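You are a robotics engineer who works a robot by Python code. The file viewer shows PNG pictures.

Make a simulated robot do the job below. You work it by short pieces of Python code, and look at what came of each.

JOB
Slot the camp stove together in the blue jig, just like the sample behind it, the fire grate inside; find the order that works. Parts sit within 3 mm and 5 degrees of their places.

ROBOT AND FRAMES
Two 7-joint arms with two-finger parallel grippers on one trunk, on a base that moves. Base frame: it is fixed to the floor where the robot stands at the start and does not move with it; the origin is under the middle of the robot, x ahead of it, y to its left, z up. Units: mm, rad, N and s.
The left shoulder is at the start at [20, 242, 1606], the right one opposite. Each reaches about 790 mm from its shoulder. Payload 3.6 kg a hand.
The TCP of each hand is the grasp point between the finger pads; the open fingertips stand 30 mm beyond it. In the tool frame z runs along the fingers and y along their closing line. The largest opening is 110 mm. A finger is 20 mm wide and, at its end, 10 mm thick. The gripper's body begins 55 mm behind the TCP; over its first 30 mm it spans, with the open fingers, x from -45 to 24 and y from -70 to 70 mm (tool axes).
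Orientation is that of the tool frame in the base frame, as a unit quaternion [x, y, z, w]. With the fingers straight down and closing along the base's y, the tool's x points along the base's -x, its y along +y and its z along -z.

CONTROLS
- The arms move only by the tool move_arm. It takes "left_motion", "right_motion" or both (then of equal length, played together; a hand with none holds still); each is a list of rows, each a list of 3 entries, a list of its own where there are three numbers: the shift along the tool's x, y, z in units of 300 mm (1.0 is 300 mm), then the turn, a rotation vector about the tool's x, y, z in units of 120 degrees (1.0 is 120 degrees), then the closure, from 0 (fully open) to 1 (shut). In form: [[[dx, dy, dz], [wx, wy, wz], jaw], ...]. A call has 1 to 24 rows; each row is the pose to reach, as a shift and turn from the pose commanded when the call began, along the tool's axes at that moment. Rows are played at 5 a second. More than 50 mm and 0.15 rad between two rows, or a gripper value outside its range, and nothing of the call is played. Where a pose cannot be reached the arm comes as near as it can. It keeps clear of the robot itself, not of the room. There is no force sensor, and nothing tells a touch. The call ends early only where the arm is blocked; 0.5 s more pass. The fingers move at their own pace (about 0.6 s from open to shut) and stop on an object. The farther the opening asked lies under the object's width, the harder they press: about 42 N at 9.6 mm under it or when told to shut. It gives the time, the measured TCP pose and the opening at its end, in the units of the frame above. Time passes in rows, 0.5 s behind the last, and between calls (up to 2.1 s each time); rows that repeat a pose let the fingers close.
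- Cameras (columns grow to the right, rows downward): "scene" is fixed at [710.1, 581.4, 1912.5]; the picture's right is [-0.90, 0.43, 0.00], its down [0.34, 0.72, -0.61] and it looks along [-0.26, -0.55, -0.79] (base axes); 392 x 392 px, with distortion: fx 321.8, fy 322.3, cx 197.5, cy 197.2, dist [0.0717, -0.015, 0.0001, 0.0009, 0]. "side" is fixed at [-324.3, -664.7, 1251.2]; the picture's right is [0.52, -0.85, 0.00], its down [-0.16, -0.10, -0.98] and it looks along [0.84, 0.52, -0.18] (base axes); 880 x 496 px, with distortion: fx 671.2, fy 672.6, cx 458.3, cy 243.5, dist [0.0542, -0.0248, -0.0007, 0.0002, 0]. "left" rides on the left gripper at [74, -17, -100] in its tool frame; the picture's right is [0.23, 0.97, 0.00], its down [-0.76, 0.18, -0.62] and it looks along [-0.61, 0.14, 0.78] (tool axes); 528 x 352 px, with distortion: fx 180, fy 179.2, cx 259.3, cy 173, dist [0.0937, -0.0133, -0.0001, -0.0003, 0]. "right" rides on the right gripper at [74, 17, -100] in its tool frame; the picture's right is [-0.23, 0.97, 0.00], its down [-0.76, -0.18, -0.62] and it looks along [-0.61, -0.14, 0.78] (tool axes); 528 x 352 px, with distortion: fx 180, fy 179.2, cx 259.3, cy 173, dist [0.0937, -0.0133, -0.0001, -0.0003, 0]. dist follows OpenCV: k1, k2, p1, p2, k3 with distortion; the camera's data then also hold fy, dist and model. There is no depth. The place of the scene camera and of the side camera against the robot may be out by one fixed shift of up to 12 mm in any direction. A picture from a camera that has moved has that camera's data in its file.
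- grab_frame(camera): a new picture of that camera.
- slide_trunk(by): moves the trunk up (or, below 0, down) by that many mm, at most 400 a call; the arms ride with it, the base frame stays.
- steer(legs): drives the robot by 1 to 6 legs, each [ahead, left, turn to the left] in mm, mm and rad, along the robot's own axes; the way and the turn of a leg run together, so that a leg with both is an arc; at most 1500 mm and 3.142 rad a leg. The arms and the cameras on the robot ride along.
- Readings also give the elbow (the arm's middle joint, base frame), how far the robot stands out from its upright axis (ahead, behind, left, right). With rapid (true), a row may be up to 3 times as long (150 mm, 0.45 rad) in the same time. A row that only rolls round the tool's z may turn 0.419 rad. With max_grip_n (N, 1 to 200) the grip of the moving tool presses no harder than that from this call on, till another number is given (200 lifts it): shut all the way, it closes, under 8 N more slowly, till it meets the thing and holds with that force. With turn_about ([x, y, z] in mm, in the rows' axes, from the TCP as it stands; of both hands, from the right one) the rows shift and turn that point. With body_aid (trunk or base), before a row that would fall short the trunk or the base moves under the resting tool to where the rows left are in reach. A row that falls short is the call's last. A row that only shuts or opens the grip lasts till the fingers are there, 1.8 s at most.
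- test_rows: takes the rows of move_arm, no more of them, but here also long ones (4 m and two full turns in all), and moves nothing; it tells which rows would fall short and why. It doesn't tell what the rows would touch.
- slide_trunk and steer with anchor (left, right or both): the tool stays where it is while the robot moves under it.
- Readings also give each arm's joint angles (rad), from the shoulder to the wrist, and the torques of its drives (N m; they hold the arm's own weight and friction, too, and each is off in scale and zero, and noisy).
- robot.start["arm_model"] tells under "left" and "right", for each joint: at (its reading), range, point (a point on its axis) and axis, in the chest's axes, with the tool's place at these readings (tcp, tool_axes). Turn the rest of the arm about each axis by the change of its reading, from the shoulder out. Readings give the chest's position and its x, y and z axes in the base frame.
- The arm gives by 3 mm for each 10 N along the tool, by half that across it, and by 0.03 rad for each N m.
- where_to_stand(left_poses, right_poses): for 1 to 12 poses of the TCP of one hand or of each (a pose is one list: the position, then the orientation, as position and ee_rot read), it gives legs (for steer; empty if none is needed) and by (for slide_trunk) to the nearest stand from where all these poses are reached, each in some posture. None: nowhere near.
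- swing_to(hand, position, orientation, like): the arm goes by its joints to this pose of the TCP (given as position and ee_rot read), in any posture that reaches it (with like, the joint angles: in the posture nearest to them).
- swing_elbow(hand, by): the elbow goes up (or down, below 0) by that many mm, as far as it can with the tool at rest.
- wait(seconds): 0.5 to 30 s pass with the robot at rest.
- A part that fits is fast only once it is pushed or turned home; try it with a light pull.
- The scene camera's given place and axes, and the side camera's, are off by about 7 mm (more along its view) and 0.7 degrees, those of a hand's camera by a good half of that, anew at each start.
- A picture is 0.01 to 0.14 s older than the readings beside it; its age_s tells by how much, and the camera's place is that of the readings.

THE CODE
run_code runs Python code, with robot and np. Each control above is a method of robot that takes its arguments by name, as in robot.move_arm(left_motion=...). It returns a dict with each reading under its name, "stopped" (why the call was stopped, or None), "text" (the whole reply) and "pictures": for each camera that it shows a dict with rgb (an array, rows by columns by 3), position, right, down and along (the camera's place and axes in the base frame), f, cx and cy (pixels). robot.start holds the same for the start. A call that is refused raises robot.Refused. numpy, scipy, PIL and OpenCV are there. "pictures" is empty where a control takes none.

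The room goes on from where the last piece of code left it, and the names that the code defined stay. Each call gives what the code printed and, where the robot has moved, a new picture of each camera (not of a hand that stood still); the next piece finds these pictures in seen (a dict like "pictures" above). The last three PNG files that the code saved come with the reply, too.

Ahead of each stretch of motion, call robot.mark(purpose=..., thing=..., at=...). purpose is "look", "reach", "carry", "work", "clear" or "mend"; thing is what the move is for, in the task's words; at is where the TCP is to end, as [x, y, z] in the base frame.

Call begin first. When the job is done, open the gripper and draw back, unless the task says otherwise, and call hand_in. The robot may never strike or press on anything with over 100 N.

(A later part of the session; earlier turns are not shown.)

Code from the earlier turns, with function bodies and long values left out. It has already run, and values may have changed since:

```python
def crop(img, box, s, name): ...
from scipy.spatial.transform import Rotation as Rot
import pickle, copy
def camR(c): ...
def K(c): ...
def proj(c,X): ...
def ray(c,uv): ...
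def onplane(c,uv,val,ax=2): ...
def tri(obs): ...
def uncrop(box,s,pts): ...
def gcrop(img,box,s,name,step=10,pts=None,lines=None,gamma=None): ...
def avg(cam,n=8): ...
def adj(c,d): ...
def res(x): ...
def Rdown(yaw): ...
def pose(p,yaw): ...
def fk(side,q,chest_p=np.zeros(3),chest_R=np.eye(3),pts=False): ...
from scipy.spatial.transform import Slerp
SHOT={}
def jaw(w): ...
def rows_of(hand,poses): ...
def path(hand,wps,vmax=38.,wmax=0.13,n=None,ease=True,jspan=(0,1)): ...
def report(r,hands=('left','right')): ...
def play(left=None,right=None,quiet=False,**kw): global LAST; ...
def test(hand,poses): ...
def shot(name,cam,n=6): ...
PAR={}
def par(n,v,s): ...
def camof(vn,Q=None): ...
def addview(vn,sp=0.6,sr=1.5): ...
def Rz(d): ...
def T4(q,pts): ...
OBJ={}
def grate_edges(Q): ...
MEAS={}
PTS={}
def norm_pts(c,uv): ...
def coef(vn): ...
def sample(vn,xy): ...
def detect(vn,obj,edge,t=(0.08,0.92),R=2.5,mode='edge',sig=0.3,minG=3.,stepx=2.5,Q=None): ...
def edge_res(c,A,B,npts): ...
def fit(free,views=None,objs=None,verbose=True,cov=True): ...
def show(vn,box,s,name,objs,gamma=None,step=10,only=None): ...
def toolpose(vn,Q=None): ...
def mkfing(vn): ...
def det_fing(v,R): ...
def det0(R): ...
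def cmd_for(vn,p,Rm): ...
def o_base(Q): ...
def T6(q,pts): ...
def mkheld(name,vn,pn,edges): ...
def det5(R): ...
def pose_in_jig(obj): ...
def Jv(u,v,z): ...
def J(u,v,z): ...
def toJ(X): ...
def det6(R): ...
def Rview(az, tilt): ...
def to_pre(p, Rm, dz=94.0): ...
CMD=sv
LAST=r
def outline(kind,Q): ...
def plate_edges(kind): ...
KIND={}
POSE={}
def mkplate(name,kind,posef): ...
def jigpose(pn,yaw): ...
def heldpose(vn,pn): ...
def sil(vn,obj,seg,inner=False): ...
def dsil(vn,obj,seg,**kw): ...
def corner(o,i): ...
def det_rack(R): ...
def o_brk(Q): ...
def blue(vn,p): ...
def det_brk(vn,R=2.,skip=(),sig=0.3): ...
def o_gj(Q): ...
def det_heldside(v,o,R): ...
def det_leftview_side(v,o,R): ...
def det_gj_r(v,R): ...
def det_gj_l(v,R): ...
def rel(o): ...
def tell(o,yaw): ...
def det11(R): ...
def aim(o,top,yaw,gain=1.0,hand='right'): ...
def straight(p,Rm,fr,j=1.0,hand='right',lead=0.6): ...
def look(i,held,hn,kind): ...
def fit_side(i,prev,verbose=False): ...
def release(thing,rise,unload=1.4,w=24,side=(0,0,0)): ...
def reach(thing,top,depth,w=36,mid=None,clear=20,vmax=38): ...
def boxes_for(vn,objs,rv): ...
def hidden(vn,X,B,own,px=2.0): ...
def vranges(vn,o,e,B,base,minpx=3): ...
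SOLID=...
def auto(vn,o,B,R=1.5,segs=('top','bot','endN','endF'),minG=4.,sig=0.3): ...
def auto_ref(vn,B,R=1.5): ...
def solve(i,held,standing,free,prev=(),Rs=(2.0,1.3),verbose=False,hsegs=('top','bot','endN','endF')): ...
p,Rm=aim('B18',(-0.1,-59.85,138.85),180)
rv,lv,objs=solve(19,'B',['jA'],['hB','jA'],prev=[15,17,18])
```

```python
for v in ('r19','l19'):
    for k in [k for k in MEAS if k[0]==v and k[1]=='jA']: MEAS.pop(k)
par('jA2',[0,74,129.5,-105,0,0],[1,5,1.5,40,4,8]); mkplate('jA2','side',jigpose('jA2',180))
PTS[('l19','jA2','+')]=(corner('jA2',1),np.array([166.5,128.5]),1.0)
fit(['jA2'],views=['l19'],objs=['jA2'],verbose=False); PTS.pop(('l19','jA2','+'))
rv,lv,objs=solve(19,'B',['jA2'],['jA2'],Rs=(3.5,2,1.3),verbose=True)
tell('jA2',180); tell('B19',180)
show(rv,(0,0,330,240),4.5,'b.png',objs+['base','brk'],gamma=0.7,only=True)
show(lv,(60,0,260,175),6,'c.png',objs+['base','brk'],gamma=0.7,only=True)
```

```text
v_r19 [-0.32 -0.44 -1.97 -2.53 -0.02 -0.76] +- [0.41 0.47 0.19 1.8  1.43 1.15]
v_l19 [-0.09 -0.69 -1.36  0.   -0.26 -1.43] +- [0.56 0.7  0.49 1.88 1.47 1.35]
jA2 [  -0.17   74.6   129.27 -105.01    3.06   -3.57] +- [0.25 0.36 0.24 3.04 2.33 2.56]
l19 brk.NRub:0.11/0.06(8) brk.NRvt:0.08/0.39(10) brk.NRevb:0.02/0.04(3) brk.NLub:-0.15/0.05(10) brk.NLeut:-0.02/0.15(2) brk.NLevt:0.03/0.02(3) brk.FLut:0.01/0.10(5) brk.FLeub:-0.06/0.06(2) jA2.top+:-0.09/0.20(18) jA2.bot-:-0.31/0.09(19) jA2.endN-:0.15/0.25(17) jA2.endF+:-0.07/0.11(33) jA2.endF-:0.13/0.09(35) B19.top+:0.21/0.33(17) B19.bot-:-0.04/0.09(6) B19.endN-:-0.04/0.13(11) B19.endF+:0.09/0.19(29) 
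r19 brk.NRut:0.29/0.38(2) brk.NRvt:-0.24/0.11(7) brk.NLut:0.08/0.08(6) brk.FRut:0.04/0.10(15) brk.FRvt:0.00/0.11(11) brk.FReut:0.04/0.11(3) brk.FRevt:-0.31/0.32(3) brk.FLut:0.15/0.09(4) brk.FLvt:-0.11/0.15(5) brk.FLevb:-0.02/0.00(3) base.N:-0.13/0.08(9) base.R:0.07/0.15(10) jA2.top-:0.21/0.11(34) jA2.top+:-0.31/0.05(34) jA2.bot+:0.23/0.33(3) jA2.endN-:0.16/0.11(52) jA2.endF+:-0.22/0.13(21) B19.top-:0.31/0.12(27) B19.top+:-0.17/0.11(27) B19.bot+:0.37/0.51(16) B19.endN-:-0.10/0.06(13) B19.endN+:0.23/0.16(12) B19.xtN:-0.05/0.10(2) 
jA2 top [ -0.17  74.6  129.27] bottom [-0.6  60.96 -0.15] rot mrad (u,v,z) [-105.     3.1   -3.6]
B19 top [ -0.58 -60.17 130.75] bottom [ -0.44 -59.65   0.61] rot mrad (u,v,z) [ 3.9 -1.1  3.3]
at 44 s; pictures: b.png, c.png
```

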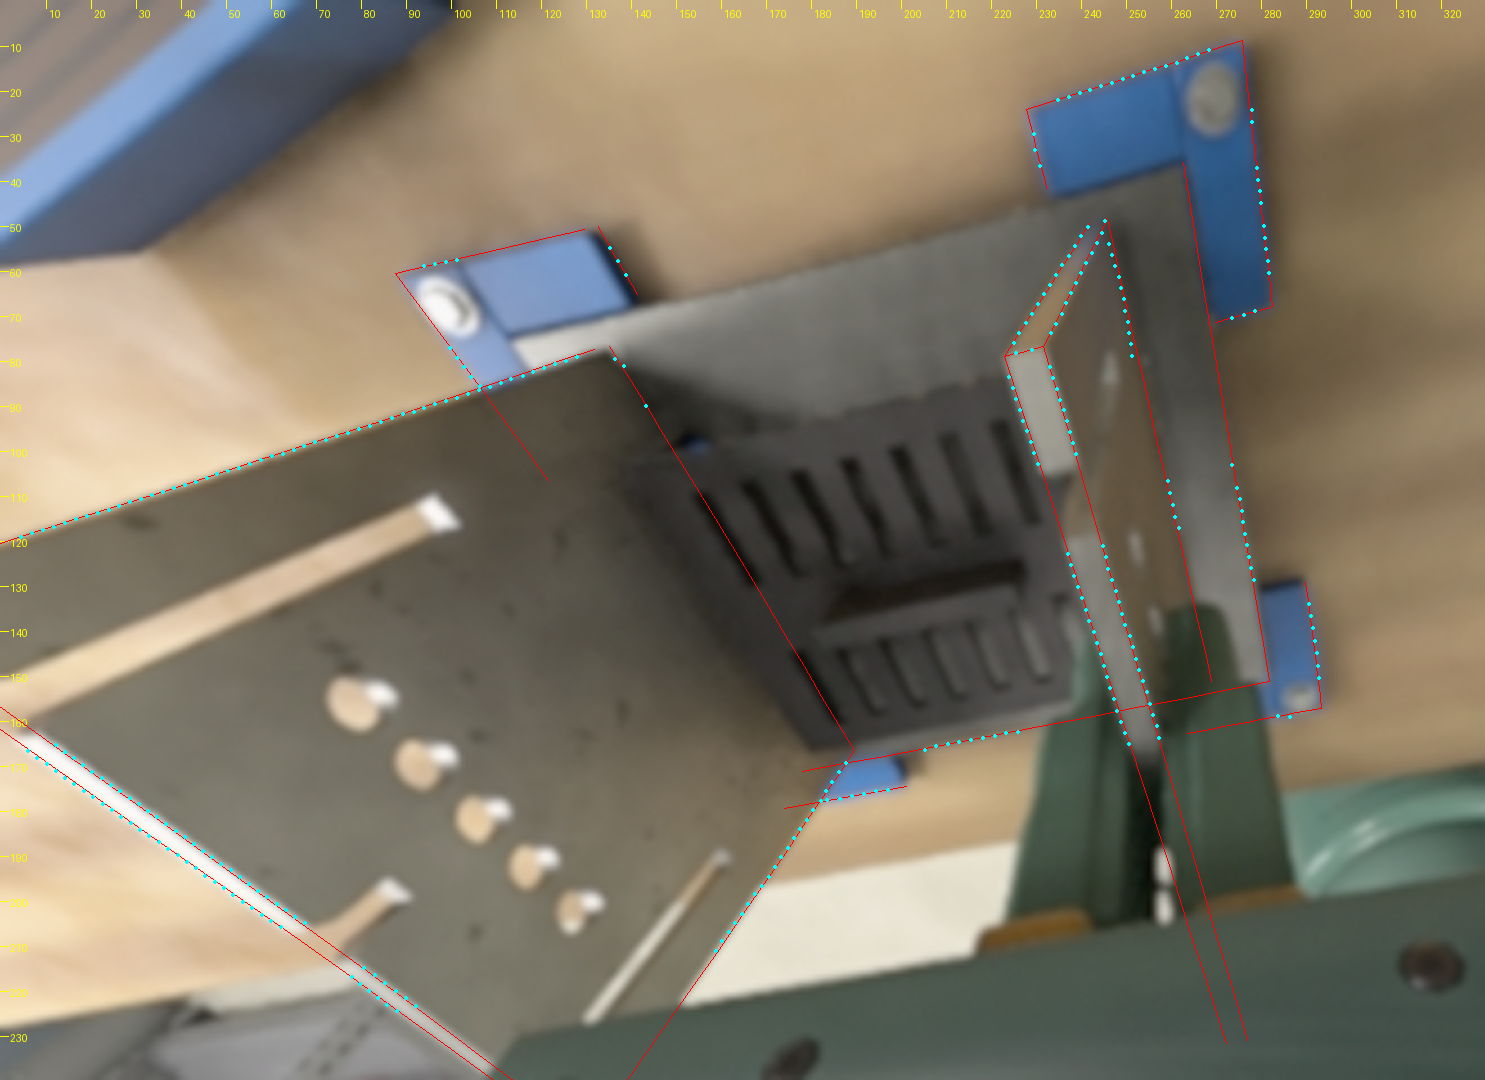

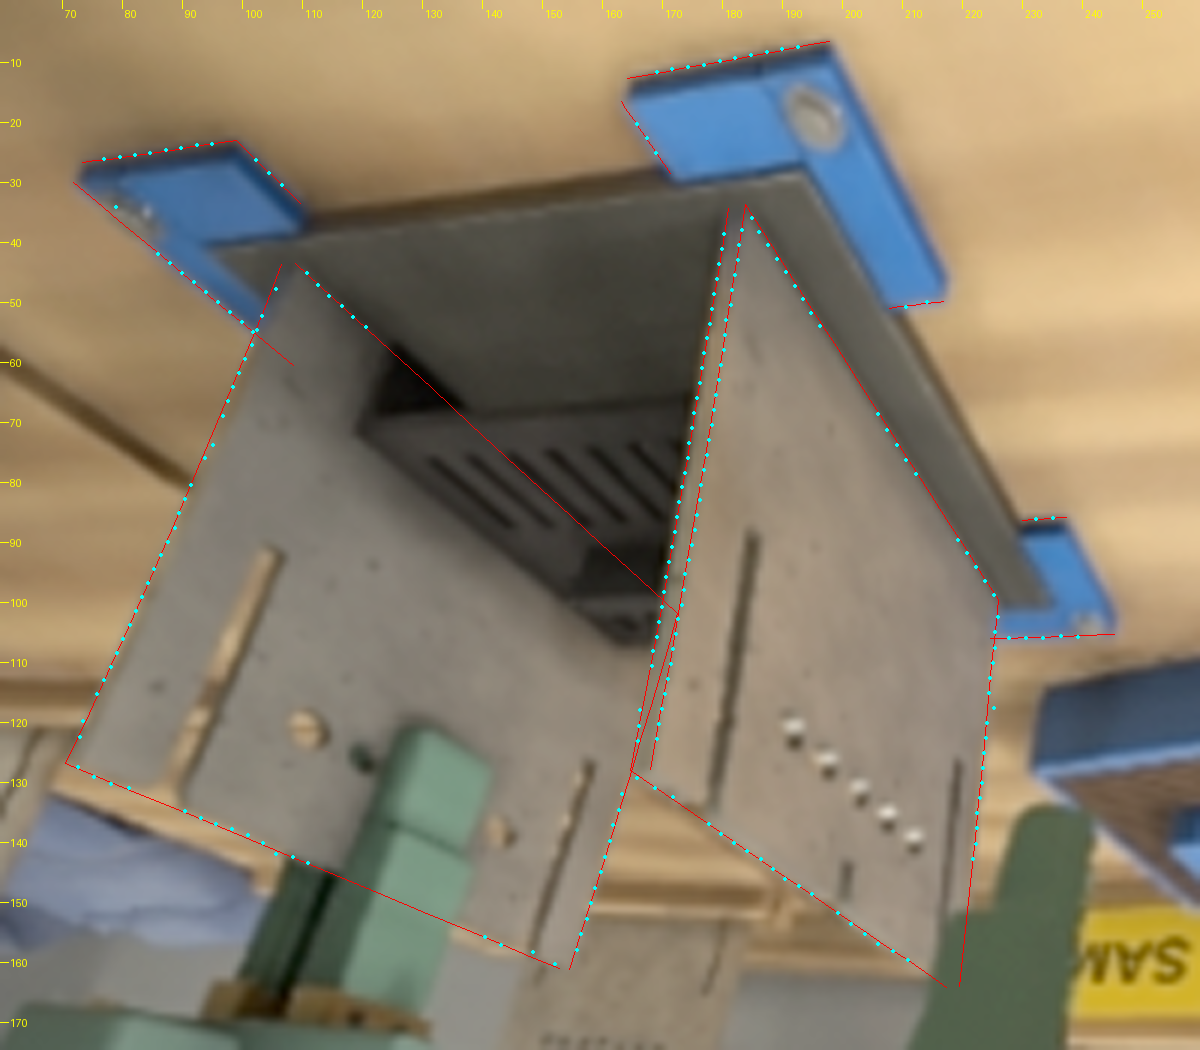

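```python
TH=PAR['jig'][3]
pt,Rt=toolpose('l19'); print(toJ(pt),toJ(LAST['left_position']))
CMD['left'][0]=pt.copy(); CMD['left'][1]=Rot.from_matrix(Rt)
Rg=Rview(TH,60); zt=Rg.apply([0,0,1]); pg=J(-66,60.3,122); sl=Slerp([0,1],Rot.concatenate([CMD['left'][1],Rg]))
pL=path('left',[(J(-112,125,165),sl(0.6),jaw(36)),(pg-50*zt+Jv(0,8,0),Rg,jaw(46)),(pg-22*zt+Jv(0,1,0),Rg,jaw(46)),(pg,Rg,jaw(46))],vmax=22,wmax=0.1)
print(len(pL)); t=test('left',pL)
print(np.round([np.r_[toJ(p[0]+30*p[1].apply([0,0,1])),110*(1-p[2])] for p in pL],1))
```

```text
[-88.325 191.603 179.128] [-87.224 191.353 178.201]
11
every row is in reach
[[-74.1 180.  154.8  24.8]
 [-79.  167.8 153.5  27.2]
 [-83.6 151.2 151.2  30.4]
 [-86.9 134.2 148.4  33.6]
 [-89.7 116.6 145.1  36.9]
 [-90.7  93.3 140.9  40.4]
 [-87.6  73.3 135.6  43.9]
 [-77.8  66.4 128.2  46. ]
 [-58.2  61.1 117.5  46. ]
 [-44.6  60.1 109.7  46. ]
 [-40.   60.3 107.   46. ]]
at 44 s; pictures: scene, side
```

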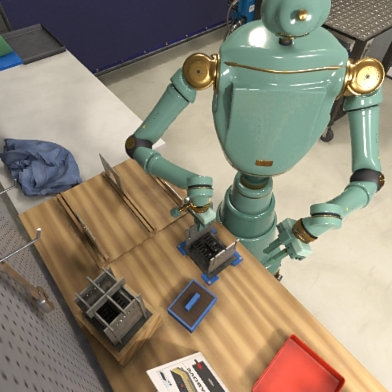

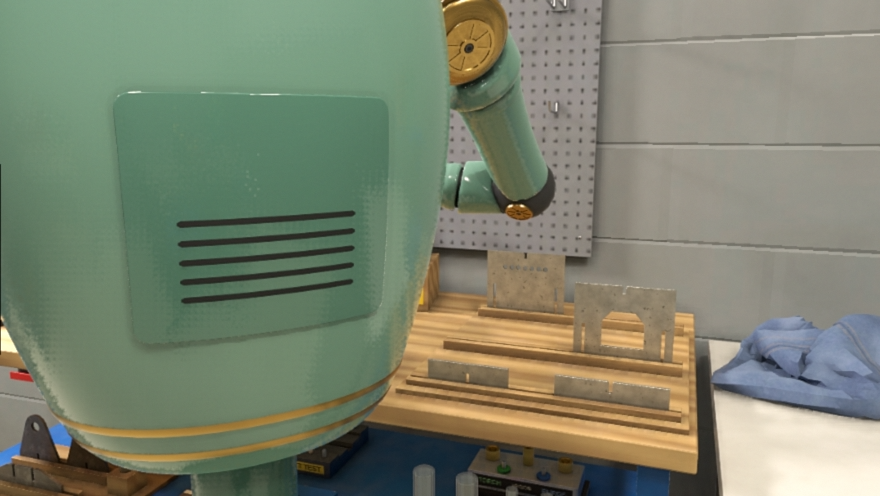

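```python
pg=J(-66,62,122)
pL=path('left',[(J(-112,125,165),sl(0.6),jaw(36)),(pg-50*zt+Jv(0,7,0),Rg,jaw(46)),(pg-22*zt+Jv(0,1,0),Rg,jaw(46)),(pg,Rg,jaw(46))],vmax=22,wmax=0.1)
robot.mark(purpose='mend',thing='first side wall',at=[float(a) for a in pg])
r=play(left=pL); report(r,['right'])
shot('r20','right'); addview('r20',1.5,3); shot('l20','left'); addview('l20',1.5,3); shot('sc20','scene',3); mkplate('B20','side',heldpose('r20','hB')); mkfing('l20')
det_brk('r20',3.5); fit(['v_r20'],views=['r20'],objs=['brk'],verbose=False)
show('l20',(60,0,400,230),4.3,'c.png',['B20','jA2','gj','base','brk','fing_l20'],gamma=0.7,step=20)
show('r20',(0,0,330,260),4.3,'b.png',['B20','jA2','fing_l20'],gamma=0.7,step=20)
```

```text
left pos [368.8 136.1 980.1] J [-65.304  62.192 122.301] read-cmd [0.634 0.345 0.301] drot mrad [-3.402  3.268  0.507] w 45.5
   q [0.147, 0.047, -0.759, 1.787, 0.384, -0.915, 0.204] tau [5.03, -4.97, 0.35, 4.35, 0.06, 0.83, -0.04] elbow [-71.2, 23.3, 1032.1]
t 46.7 stopped None chest [100.3, -158.5, 1340.3] base [91.5, -174.9, 1.042]
right pos [459.7  31.7 976.4] J [ -0.508 -60.135 118.601] read-cmd [-0.27  -1.417  0.542] drot mrad [-2.968  2.878  6.039] w 3.8
   q [0.611, 0.747, -0.918, 2.012, 1.625, -2.126, -0.635] tau [9.09, 5.8, 4.28, 6.19, 0.3, -0.3, 0.12] elbow [558.4, -241.1, 1141.4]
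t 46.7 stopped None chest [100.3, -158.5, 1340.3] base [91.5, -174.9, 1.042]
at 47 s; pictures: scene, left, side, c.png, b.png
```

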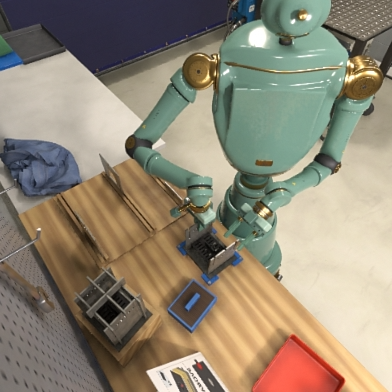

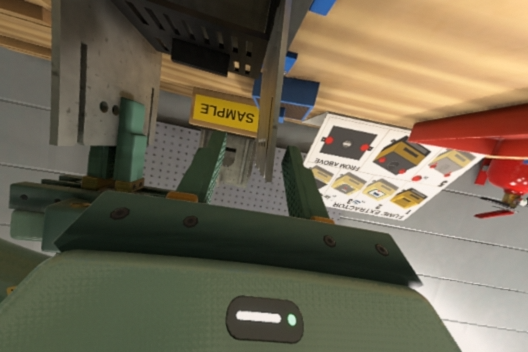

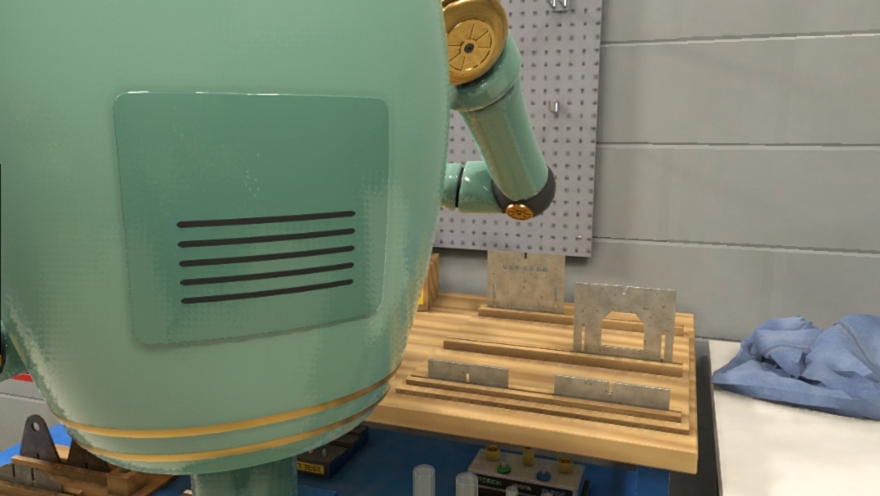

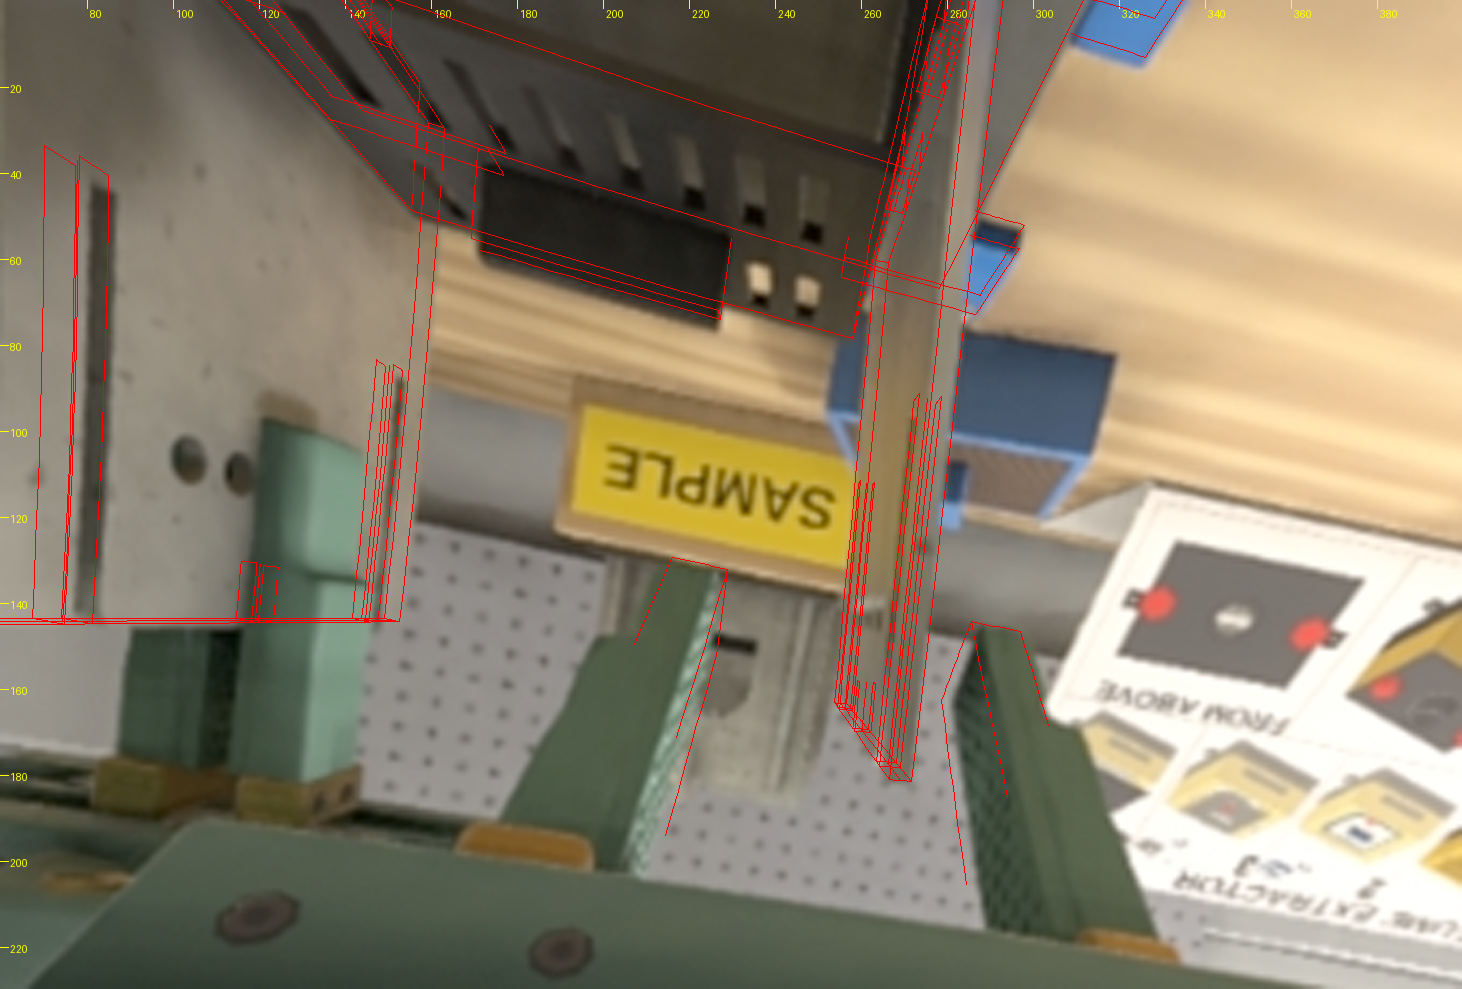

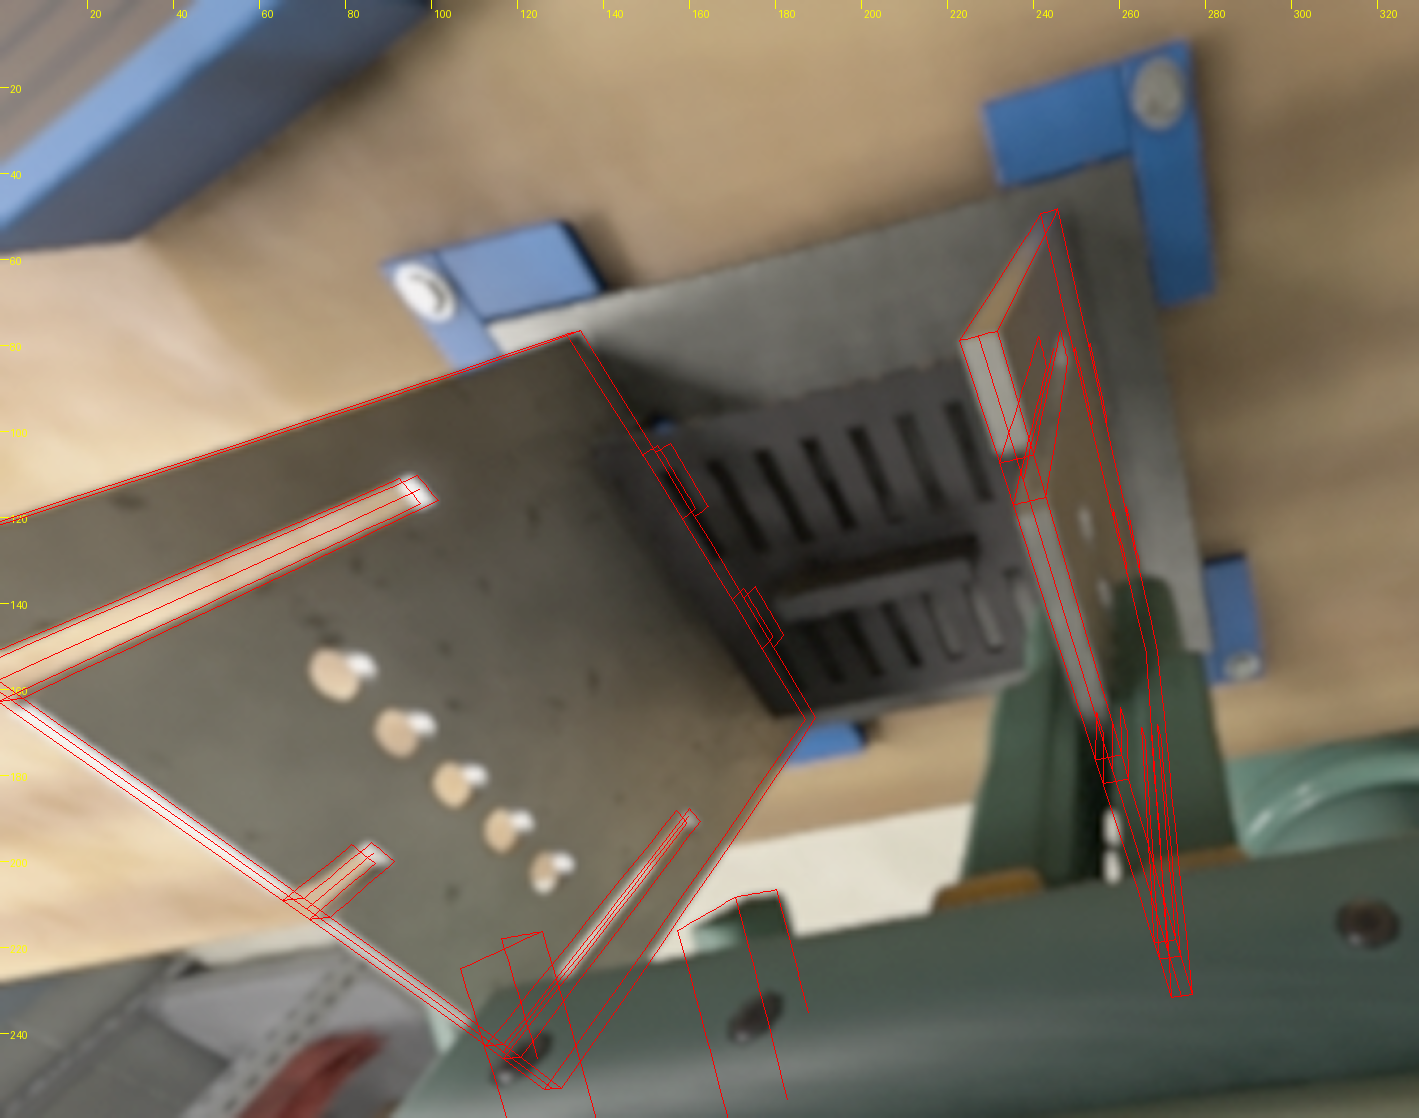

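```python
def det_gj_front(v,R):
    detect(v,'gj','L',t=[(0.02,0.2),(0.85,0.98)],R=R); 
PTS[('l20','brk','c1')]=(lambda Q:T4(Q['jig'],[(-35.08,94.7,-1.6)])[0],np.array([325.7,15.3]),1.0)
PTS[('l20','B20','e')]=(lambda Q:OBJ['B20'](Q)['sFe-'].mean(0),np.array([83.5,42.]),1.5)
fit(['v_l20'],views=['l20'],verbose=False); PTS.pop(('l20','brk','c1')); PTS.pop(('l20','B20','e'))
rv,lv,objs=solve(20,'B',['jA2'],[],Rs=(3,2,1.3),verbose=True)
pt,Rt=toolpose('l20'); print('left tcp',toJ(pt),'tips',toJ(pt+30*Rt[:,2]),1000*(Rot.from_matrix(Rt)*Rg.inv()).as_rotvec()@Rz(TH)); tell('B20',180)
show('l20',(30,0,400,230),4,'c.png',objs+['base','brk'],gamma=0.7,step=20,only=True)
```

```text
v_r20 [-0.27 -0.86 -1.61 -4.19  0.33 -0.77] +- [0.34 0.3  0.14 1.25 1.29 0.91]
v_l20 [ 0.65 -0.15 -1.4   2.05 -1.38 -0.85] +- [0.21 0.35 0.2  1.84 1.14 1.03]
l20 brk.NLvt:0.51/0.01(3) brk.NLeut:-0.05/0.02(3) brk.FLvt:-0.04/0.06(5) brk.FLeub:-0.41/0.01(2) base.L:-0.40/0.08(13) jA2.top+:-0.02/0.85(4) jA2.bot+:-0.49/0.02(2) jA2.endN+:-0.06/0.24(34) jA2.endF-:-0.05/0.32(68) jA2.endF+:-0.19/0.34(55) B20.top-:0.04/0.20(17) B20.endN-:-0.04/0.19(35) B20.endF+:0.03/0.14(52) B20.endF-:-0.07/0.20(49) 
r20 brk.NRut:-0.15/0.11(2) brk.NRvt:-0.19/0.15(7) brk.NLut:0.11/0.09(6) brk.FRut:0.10/0.07(15) brk.FRvt:0.11/0.06(8) brk.FReut:-0.00/0.06(3) brk.FRevt:-0.14/0.10(3) brk.FLut:0.21/0.15(2) brk.FLvt:-0.12/0.08(5) brk.FLevb:0.02/0.05(3) base.N:-0.02/0.12(9) base.R:0.12/0.17(10) jA2.top-:0.20/0.08(33) jA2.top+:-0.28/0.04(34) jA2.bot+:0.25/0.16(2) jA2.endN-:0.15/0.09(52) jA2.endF+:-0.26/0.15(21) B20.top-:0.33/0.12(27) B20.top+:-0.17/0.12(27) B20.bot+:0.39/0.56(16) B20.endN-:-0.09/0.06(12) B20.endN+:0.26/0.15(12) B20.xtN:-0.09/0.09(2) 
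left tcp [-66.069  61.803 121.903] tips [-40.137  61.74  106.819] [-1.279  3.222 -1.669]
B20 top [ -0.48 -60.47 130.31] bottom [ -0.68 -59.86   0.17] rot mrad (u,v,z) [4.7 1.5 2.5]
at 47 s; pictures: c.png
```

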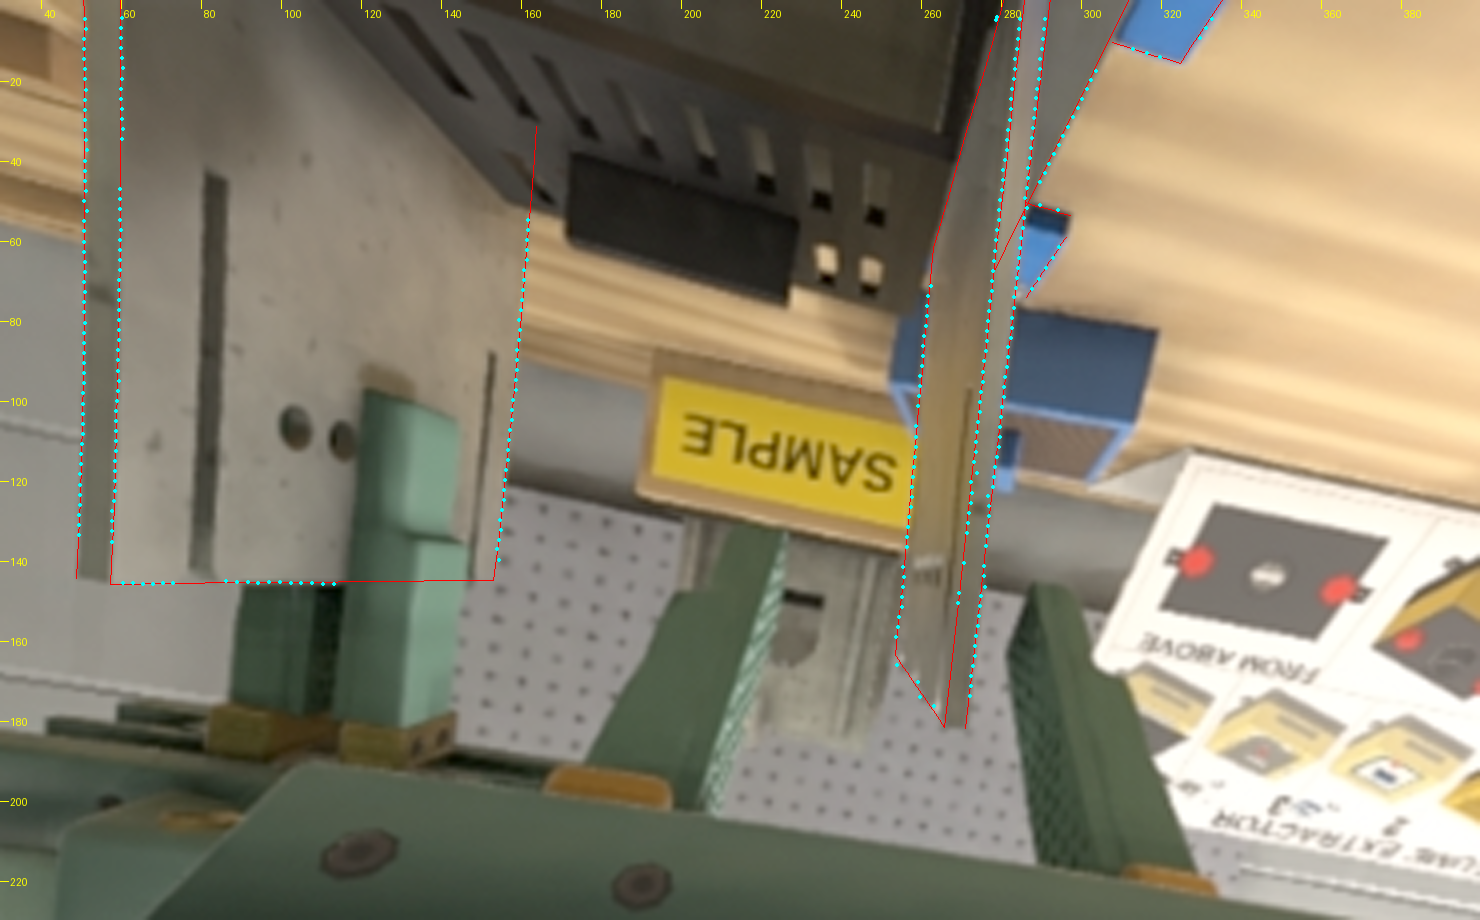

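```python
p0,Rc,_=CMD['left']; p1=p0+Jv(0,-1.45,0)
r=play(left=[(p1,Rc,jaw(w)) for w in (35,30,25.5,21,16.5,12.3,8.2)])
shot('r21','right'); addview('r21',1.5,3); shot('l21','left'); addview('l21',1.5,3); shot('sc21','scene',3); mkplate('B21','side',heldpose('r21','hB'))
PAR['v_l21']=PAR['v_l20'].copy(); PAR['v_r21']=PAR['v_r20'].copy()
par('jA3',[-0.2,60.3,130.1,0,0,0],[1,3,0.5,30,3,6]); mkplate('jA3','side',jigpose('jA3',180))
rv,lv,objs=solve(21,'B',['jA3'],['jA3'],Rs=(3.5,2,1.3),verbose=True)
pt,Rt=toolpose('l21'); print('left tips',toJ(pt+30*Rt[:,2])); tell('B21',180); tell('jA3',180)
show('l21',(30,0,400,230),4,'c.png',objs+['base','brk'],gamma=0.7,step=20,only=True)
show('r21',(0,0,330,260),4.3,'b.png',objs+['base','brk'],gamma=0.7,step=20,only=True)
```

```text
left pos [369.9 134.9 980.1] J [-64.505  60.773 122.301] read-cmd [1.405 0.557 0.301] drot mrad [ 2.538 -0.543 -0.979] w 7.5
   q [0.143, 0.045, -0.761, 1.789, 0.374, -0.911, 0.202] tau [5.62, -5.05, 0.35, 4.08, 0.12, 0.75, -0.05] elbow [-67.8, 23.0, 1030.3]
t 48.6 stopped None chest [100.3, -158.5, 1340.3] base [91.5, -174.9, 1.042]
v_r21 [-0.21 -0.66 -1.48 -2.69  0.44 -1.6 ] +- [0.41 0.46 0.22 1.78 1.49 1.16]
v_l21 [ 0.4  -0.26 -1.49 -1.13  0.52 -1.06] +- [0.41 0.34 0.23 1.65 1.48 1.8 ]
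jA3 [ -0.18  59.84 130.19   2.38  -0.54  -0.44] +- [0.28 0.31 0.21 2.41 2.29 1.97]
l21 brk.NLvt:0.16/0.02(3) brk.NLeut:-0.03/0.06(3) brk.FLut:-0.06/0.14(2) brk.FLvt:0.05/0.09(6) brk.FLeub:-0.22/0.06(2) base.L:-0.22/0.21(17) jA3.bot+:-0.12/0.01(2) jA3.endN+:0.05/0.29(20) jA3.endF-:0.08/0.33(68) jA3.endF+:-0.18/0.34(59) B21.top-:-0.03/0.16(16) B21.endN-:-0.07/0.14(35) B21.endF+:0.08/0.15(53) B21.endF-:0.01/0.17(49) 
r21 brk.NRut:-0.16/0.24(3) brk.NRvt:-0.26/0.15(7) brk.NLut:0.14/0.02(5) brk.FRut:0.09/0.08(15) brk.FRvt:0.16/0.10(10) brk.FReut:0.01/0.04(3) brk.FRevt:-0.16/0.09(3) brk.FLut:0.07/0.12(2) brk.FLvt:-0.09/0.10(6) brk.FLevb:0.01/0.08(3) base.N:-0.04/0.11(9) base.R:0.10/0.16(10) jA3.top-:0.23/0.19(35) jA3.top+:-0.26/0.12(38) jA3.bot+:0.22/0.18(2) jA3.endN-:0.47/0.16(53) jA3.endF+:-0.40/0.22(19) B21.top-:0.30/0.11(27) B21.top+:-0.18/0.12(27) B21.bot+:0.49/0.50(16) B21.endN-:-0.09/0.07(12) B21.endN+:0.21/0.13(12) B21.xtN:-0.10/0.12(2) 
left tips [-40.314  60.179 107.041]
B21 top [ -0.7  -60.51 130.22] bottom [ -0.7  -59.9    0.08] rot mrad (u,v,z) [ 4.7 -0.1  3.2]
jA3 top [ -0.18  59.84 130.19] bottom [-0.11 60.15  0.05] rot mrad (u,v,z) [ 2.4 -0.5 -0.4]
at 49 s; pictures: scene, left, side, c.png, b.png
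```

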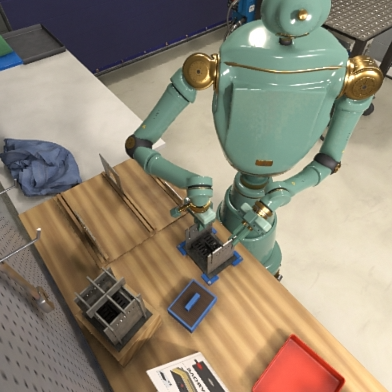

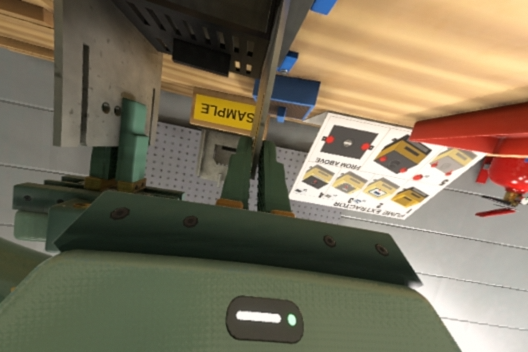

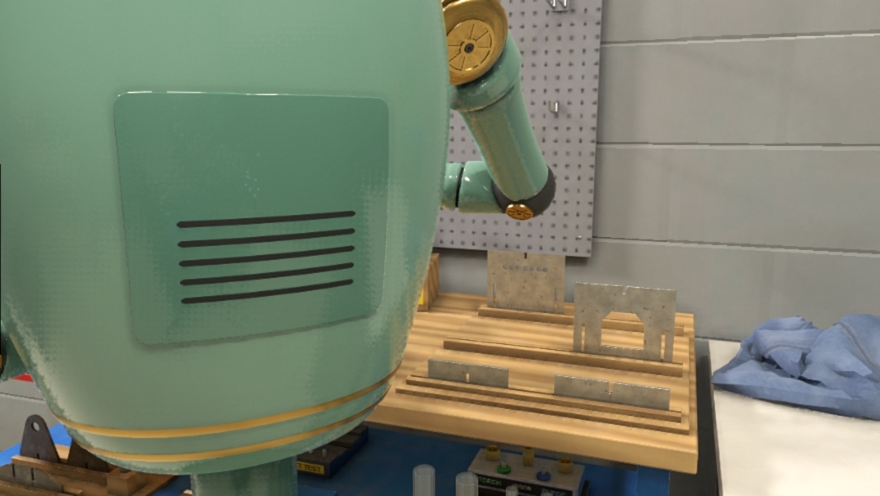

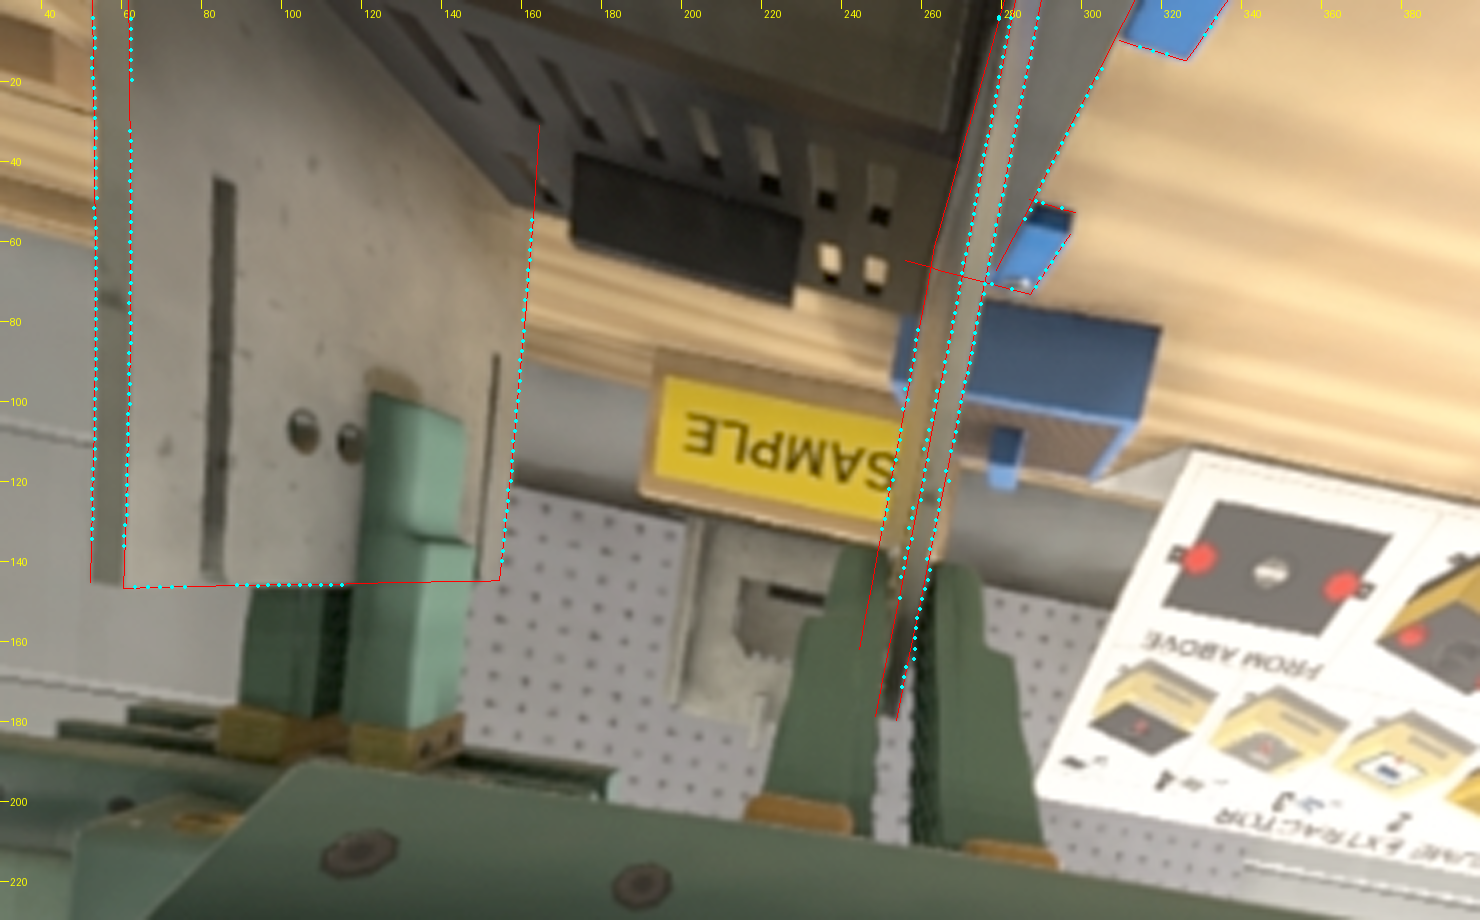

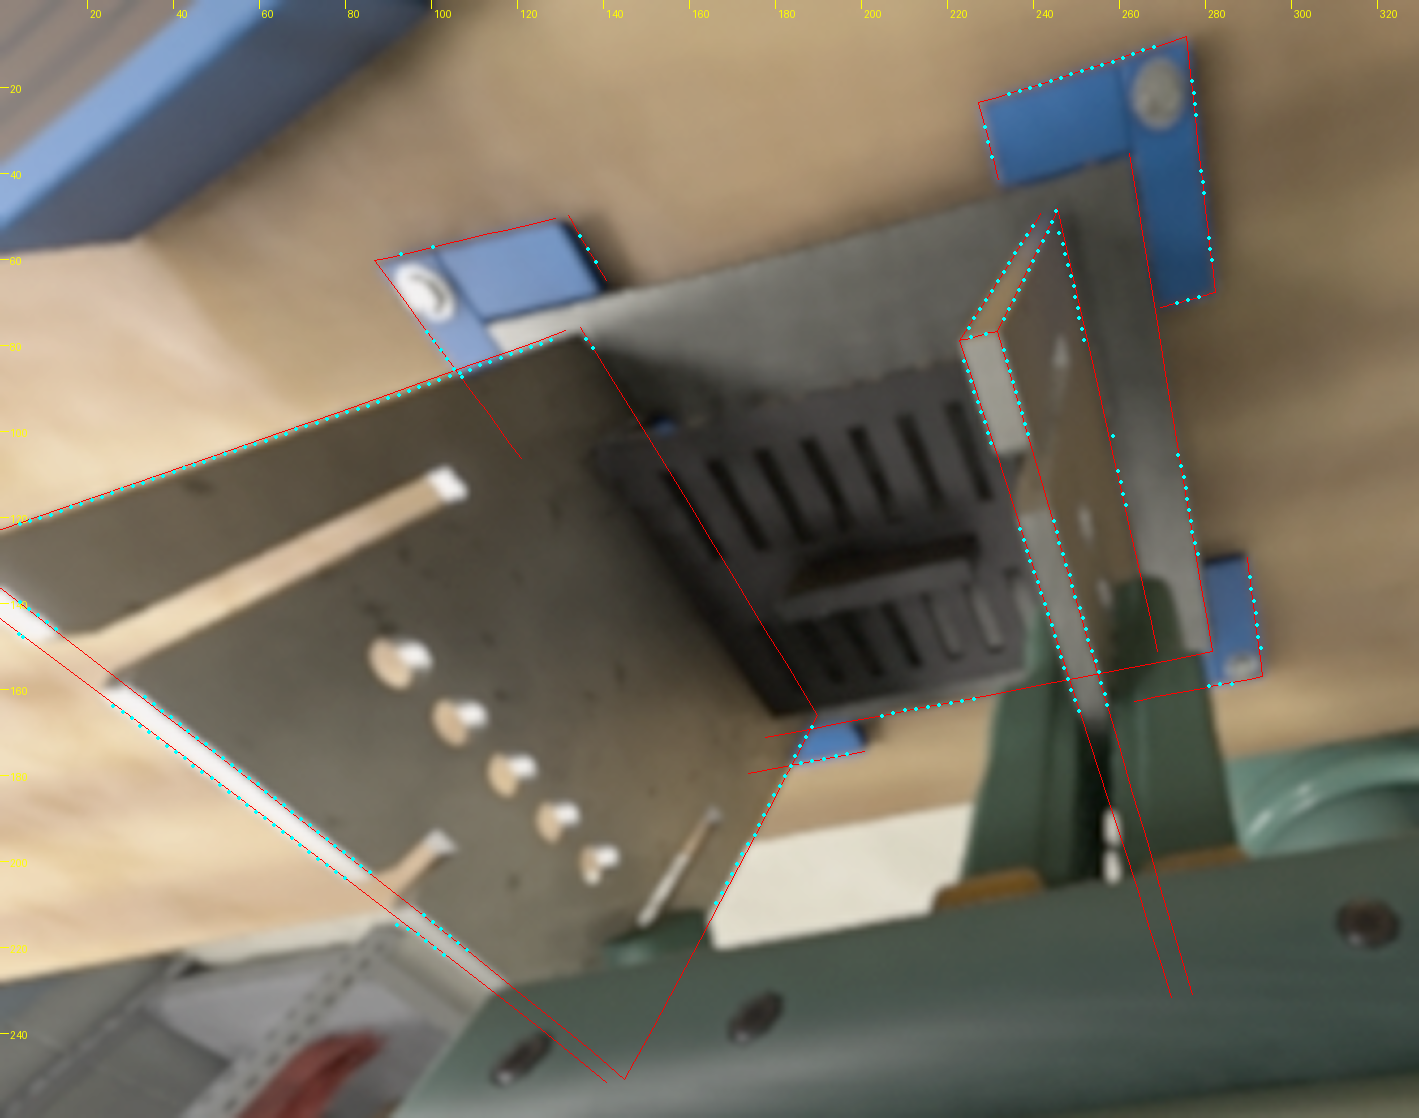

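```python
def release(thing,rise,unload=1.4,w=24,side=(0,0,0),trim=(0,0)):
    p0,Rc,_=CMD['right']; p1=p0+Jv(trim[0],trim[1],unload); pe=p1+[0,0,rise]+Jv(*side)
    robot.mark(purpose='clear',thing=thing,at=[float(a) for a in pe])
    ps=[(p1,Rc,1.0),(p1,Rc,jaw(7.5)),(p1+[0,0,2],Rc,jaw(11)),(p1+[0,0,8],Rc,jaw(w))]
    sv=copy.deepcopy(CMD['right']); CMD['right']=list(ps[-1])
    ps+=path('right',[(p1+[0,0,rise*0.85],Rc,jaw(w)),(pe,Rc,jaw(w))],vmax=24,ease=False); CMD['right']=sv
    return play(right=ps)
r=release('second side wall',62,unload=1.6,side=(5,-5,0),trim=(0.3,0.3))
look(22,None,None,None); PAR['v_l22']=PAR['v_l21'].copy()
par('jB',[-0.5,-59.9,130.1,0,0,0],[1,3,0.5,30,3,6]); mkplate('jB','side',jigpose('jB',180))
rv,lv,objs=solve(22,None,['jA3','jB'],['jA3','jB'],Rs=(2.5,1.3))
tell('jB',180); tell('jA3',180)
show(lv,(30,0,400,230),4,'c.png',objs+['base','brk'],gamma=0.7,step=20,only=True)
show(rv,(0,0,330,240),4.3,'b.png',objs+['base','brk'],gamma=0.7,step=20,only=True)
```

```text
right pos [ 466.4   29.3 1038.6] J [  5.471 -63.994 180.801] read-cmd [ 0.201 -0.445 -0.858] drot mrad [-6.25  -3.533  4.014] w 23.8
   q [0.768, 0.815, -0.937, 2.115, 1.88, -2.265, -0.463] tau [9.54, 4.62, 4.3, 4.48, 0.4, -0.2, 0.15] elbow [583.8, -229.2, 1175.1]
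t 50.7 stopped None chest [100.3, -158.8, 1340.0] base [91.5, -174.9, 1.042]
jB top [ -0.56 -60.06 129.92] bottom [ -0.57 -59.5   -0.22] rot mrad (u,v,z) [4.3 0.1 1.3]
jA3 top [ -0.21  61.18 130.01] bottom [-0.09 60.35 -0.13] rot mrad (u,v,z) [-6.4 -0.9  1.6]
at 51 s; pictures: scene, right, side, c.png, b.png
```

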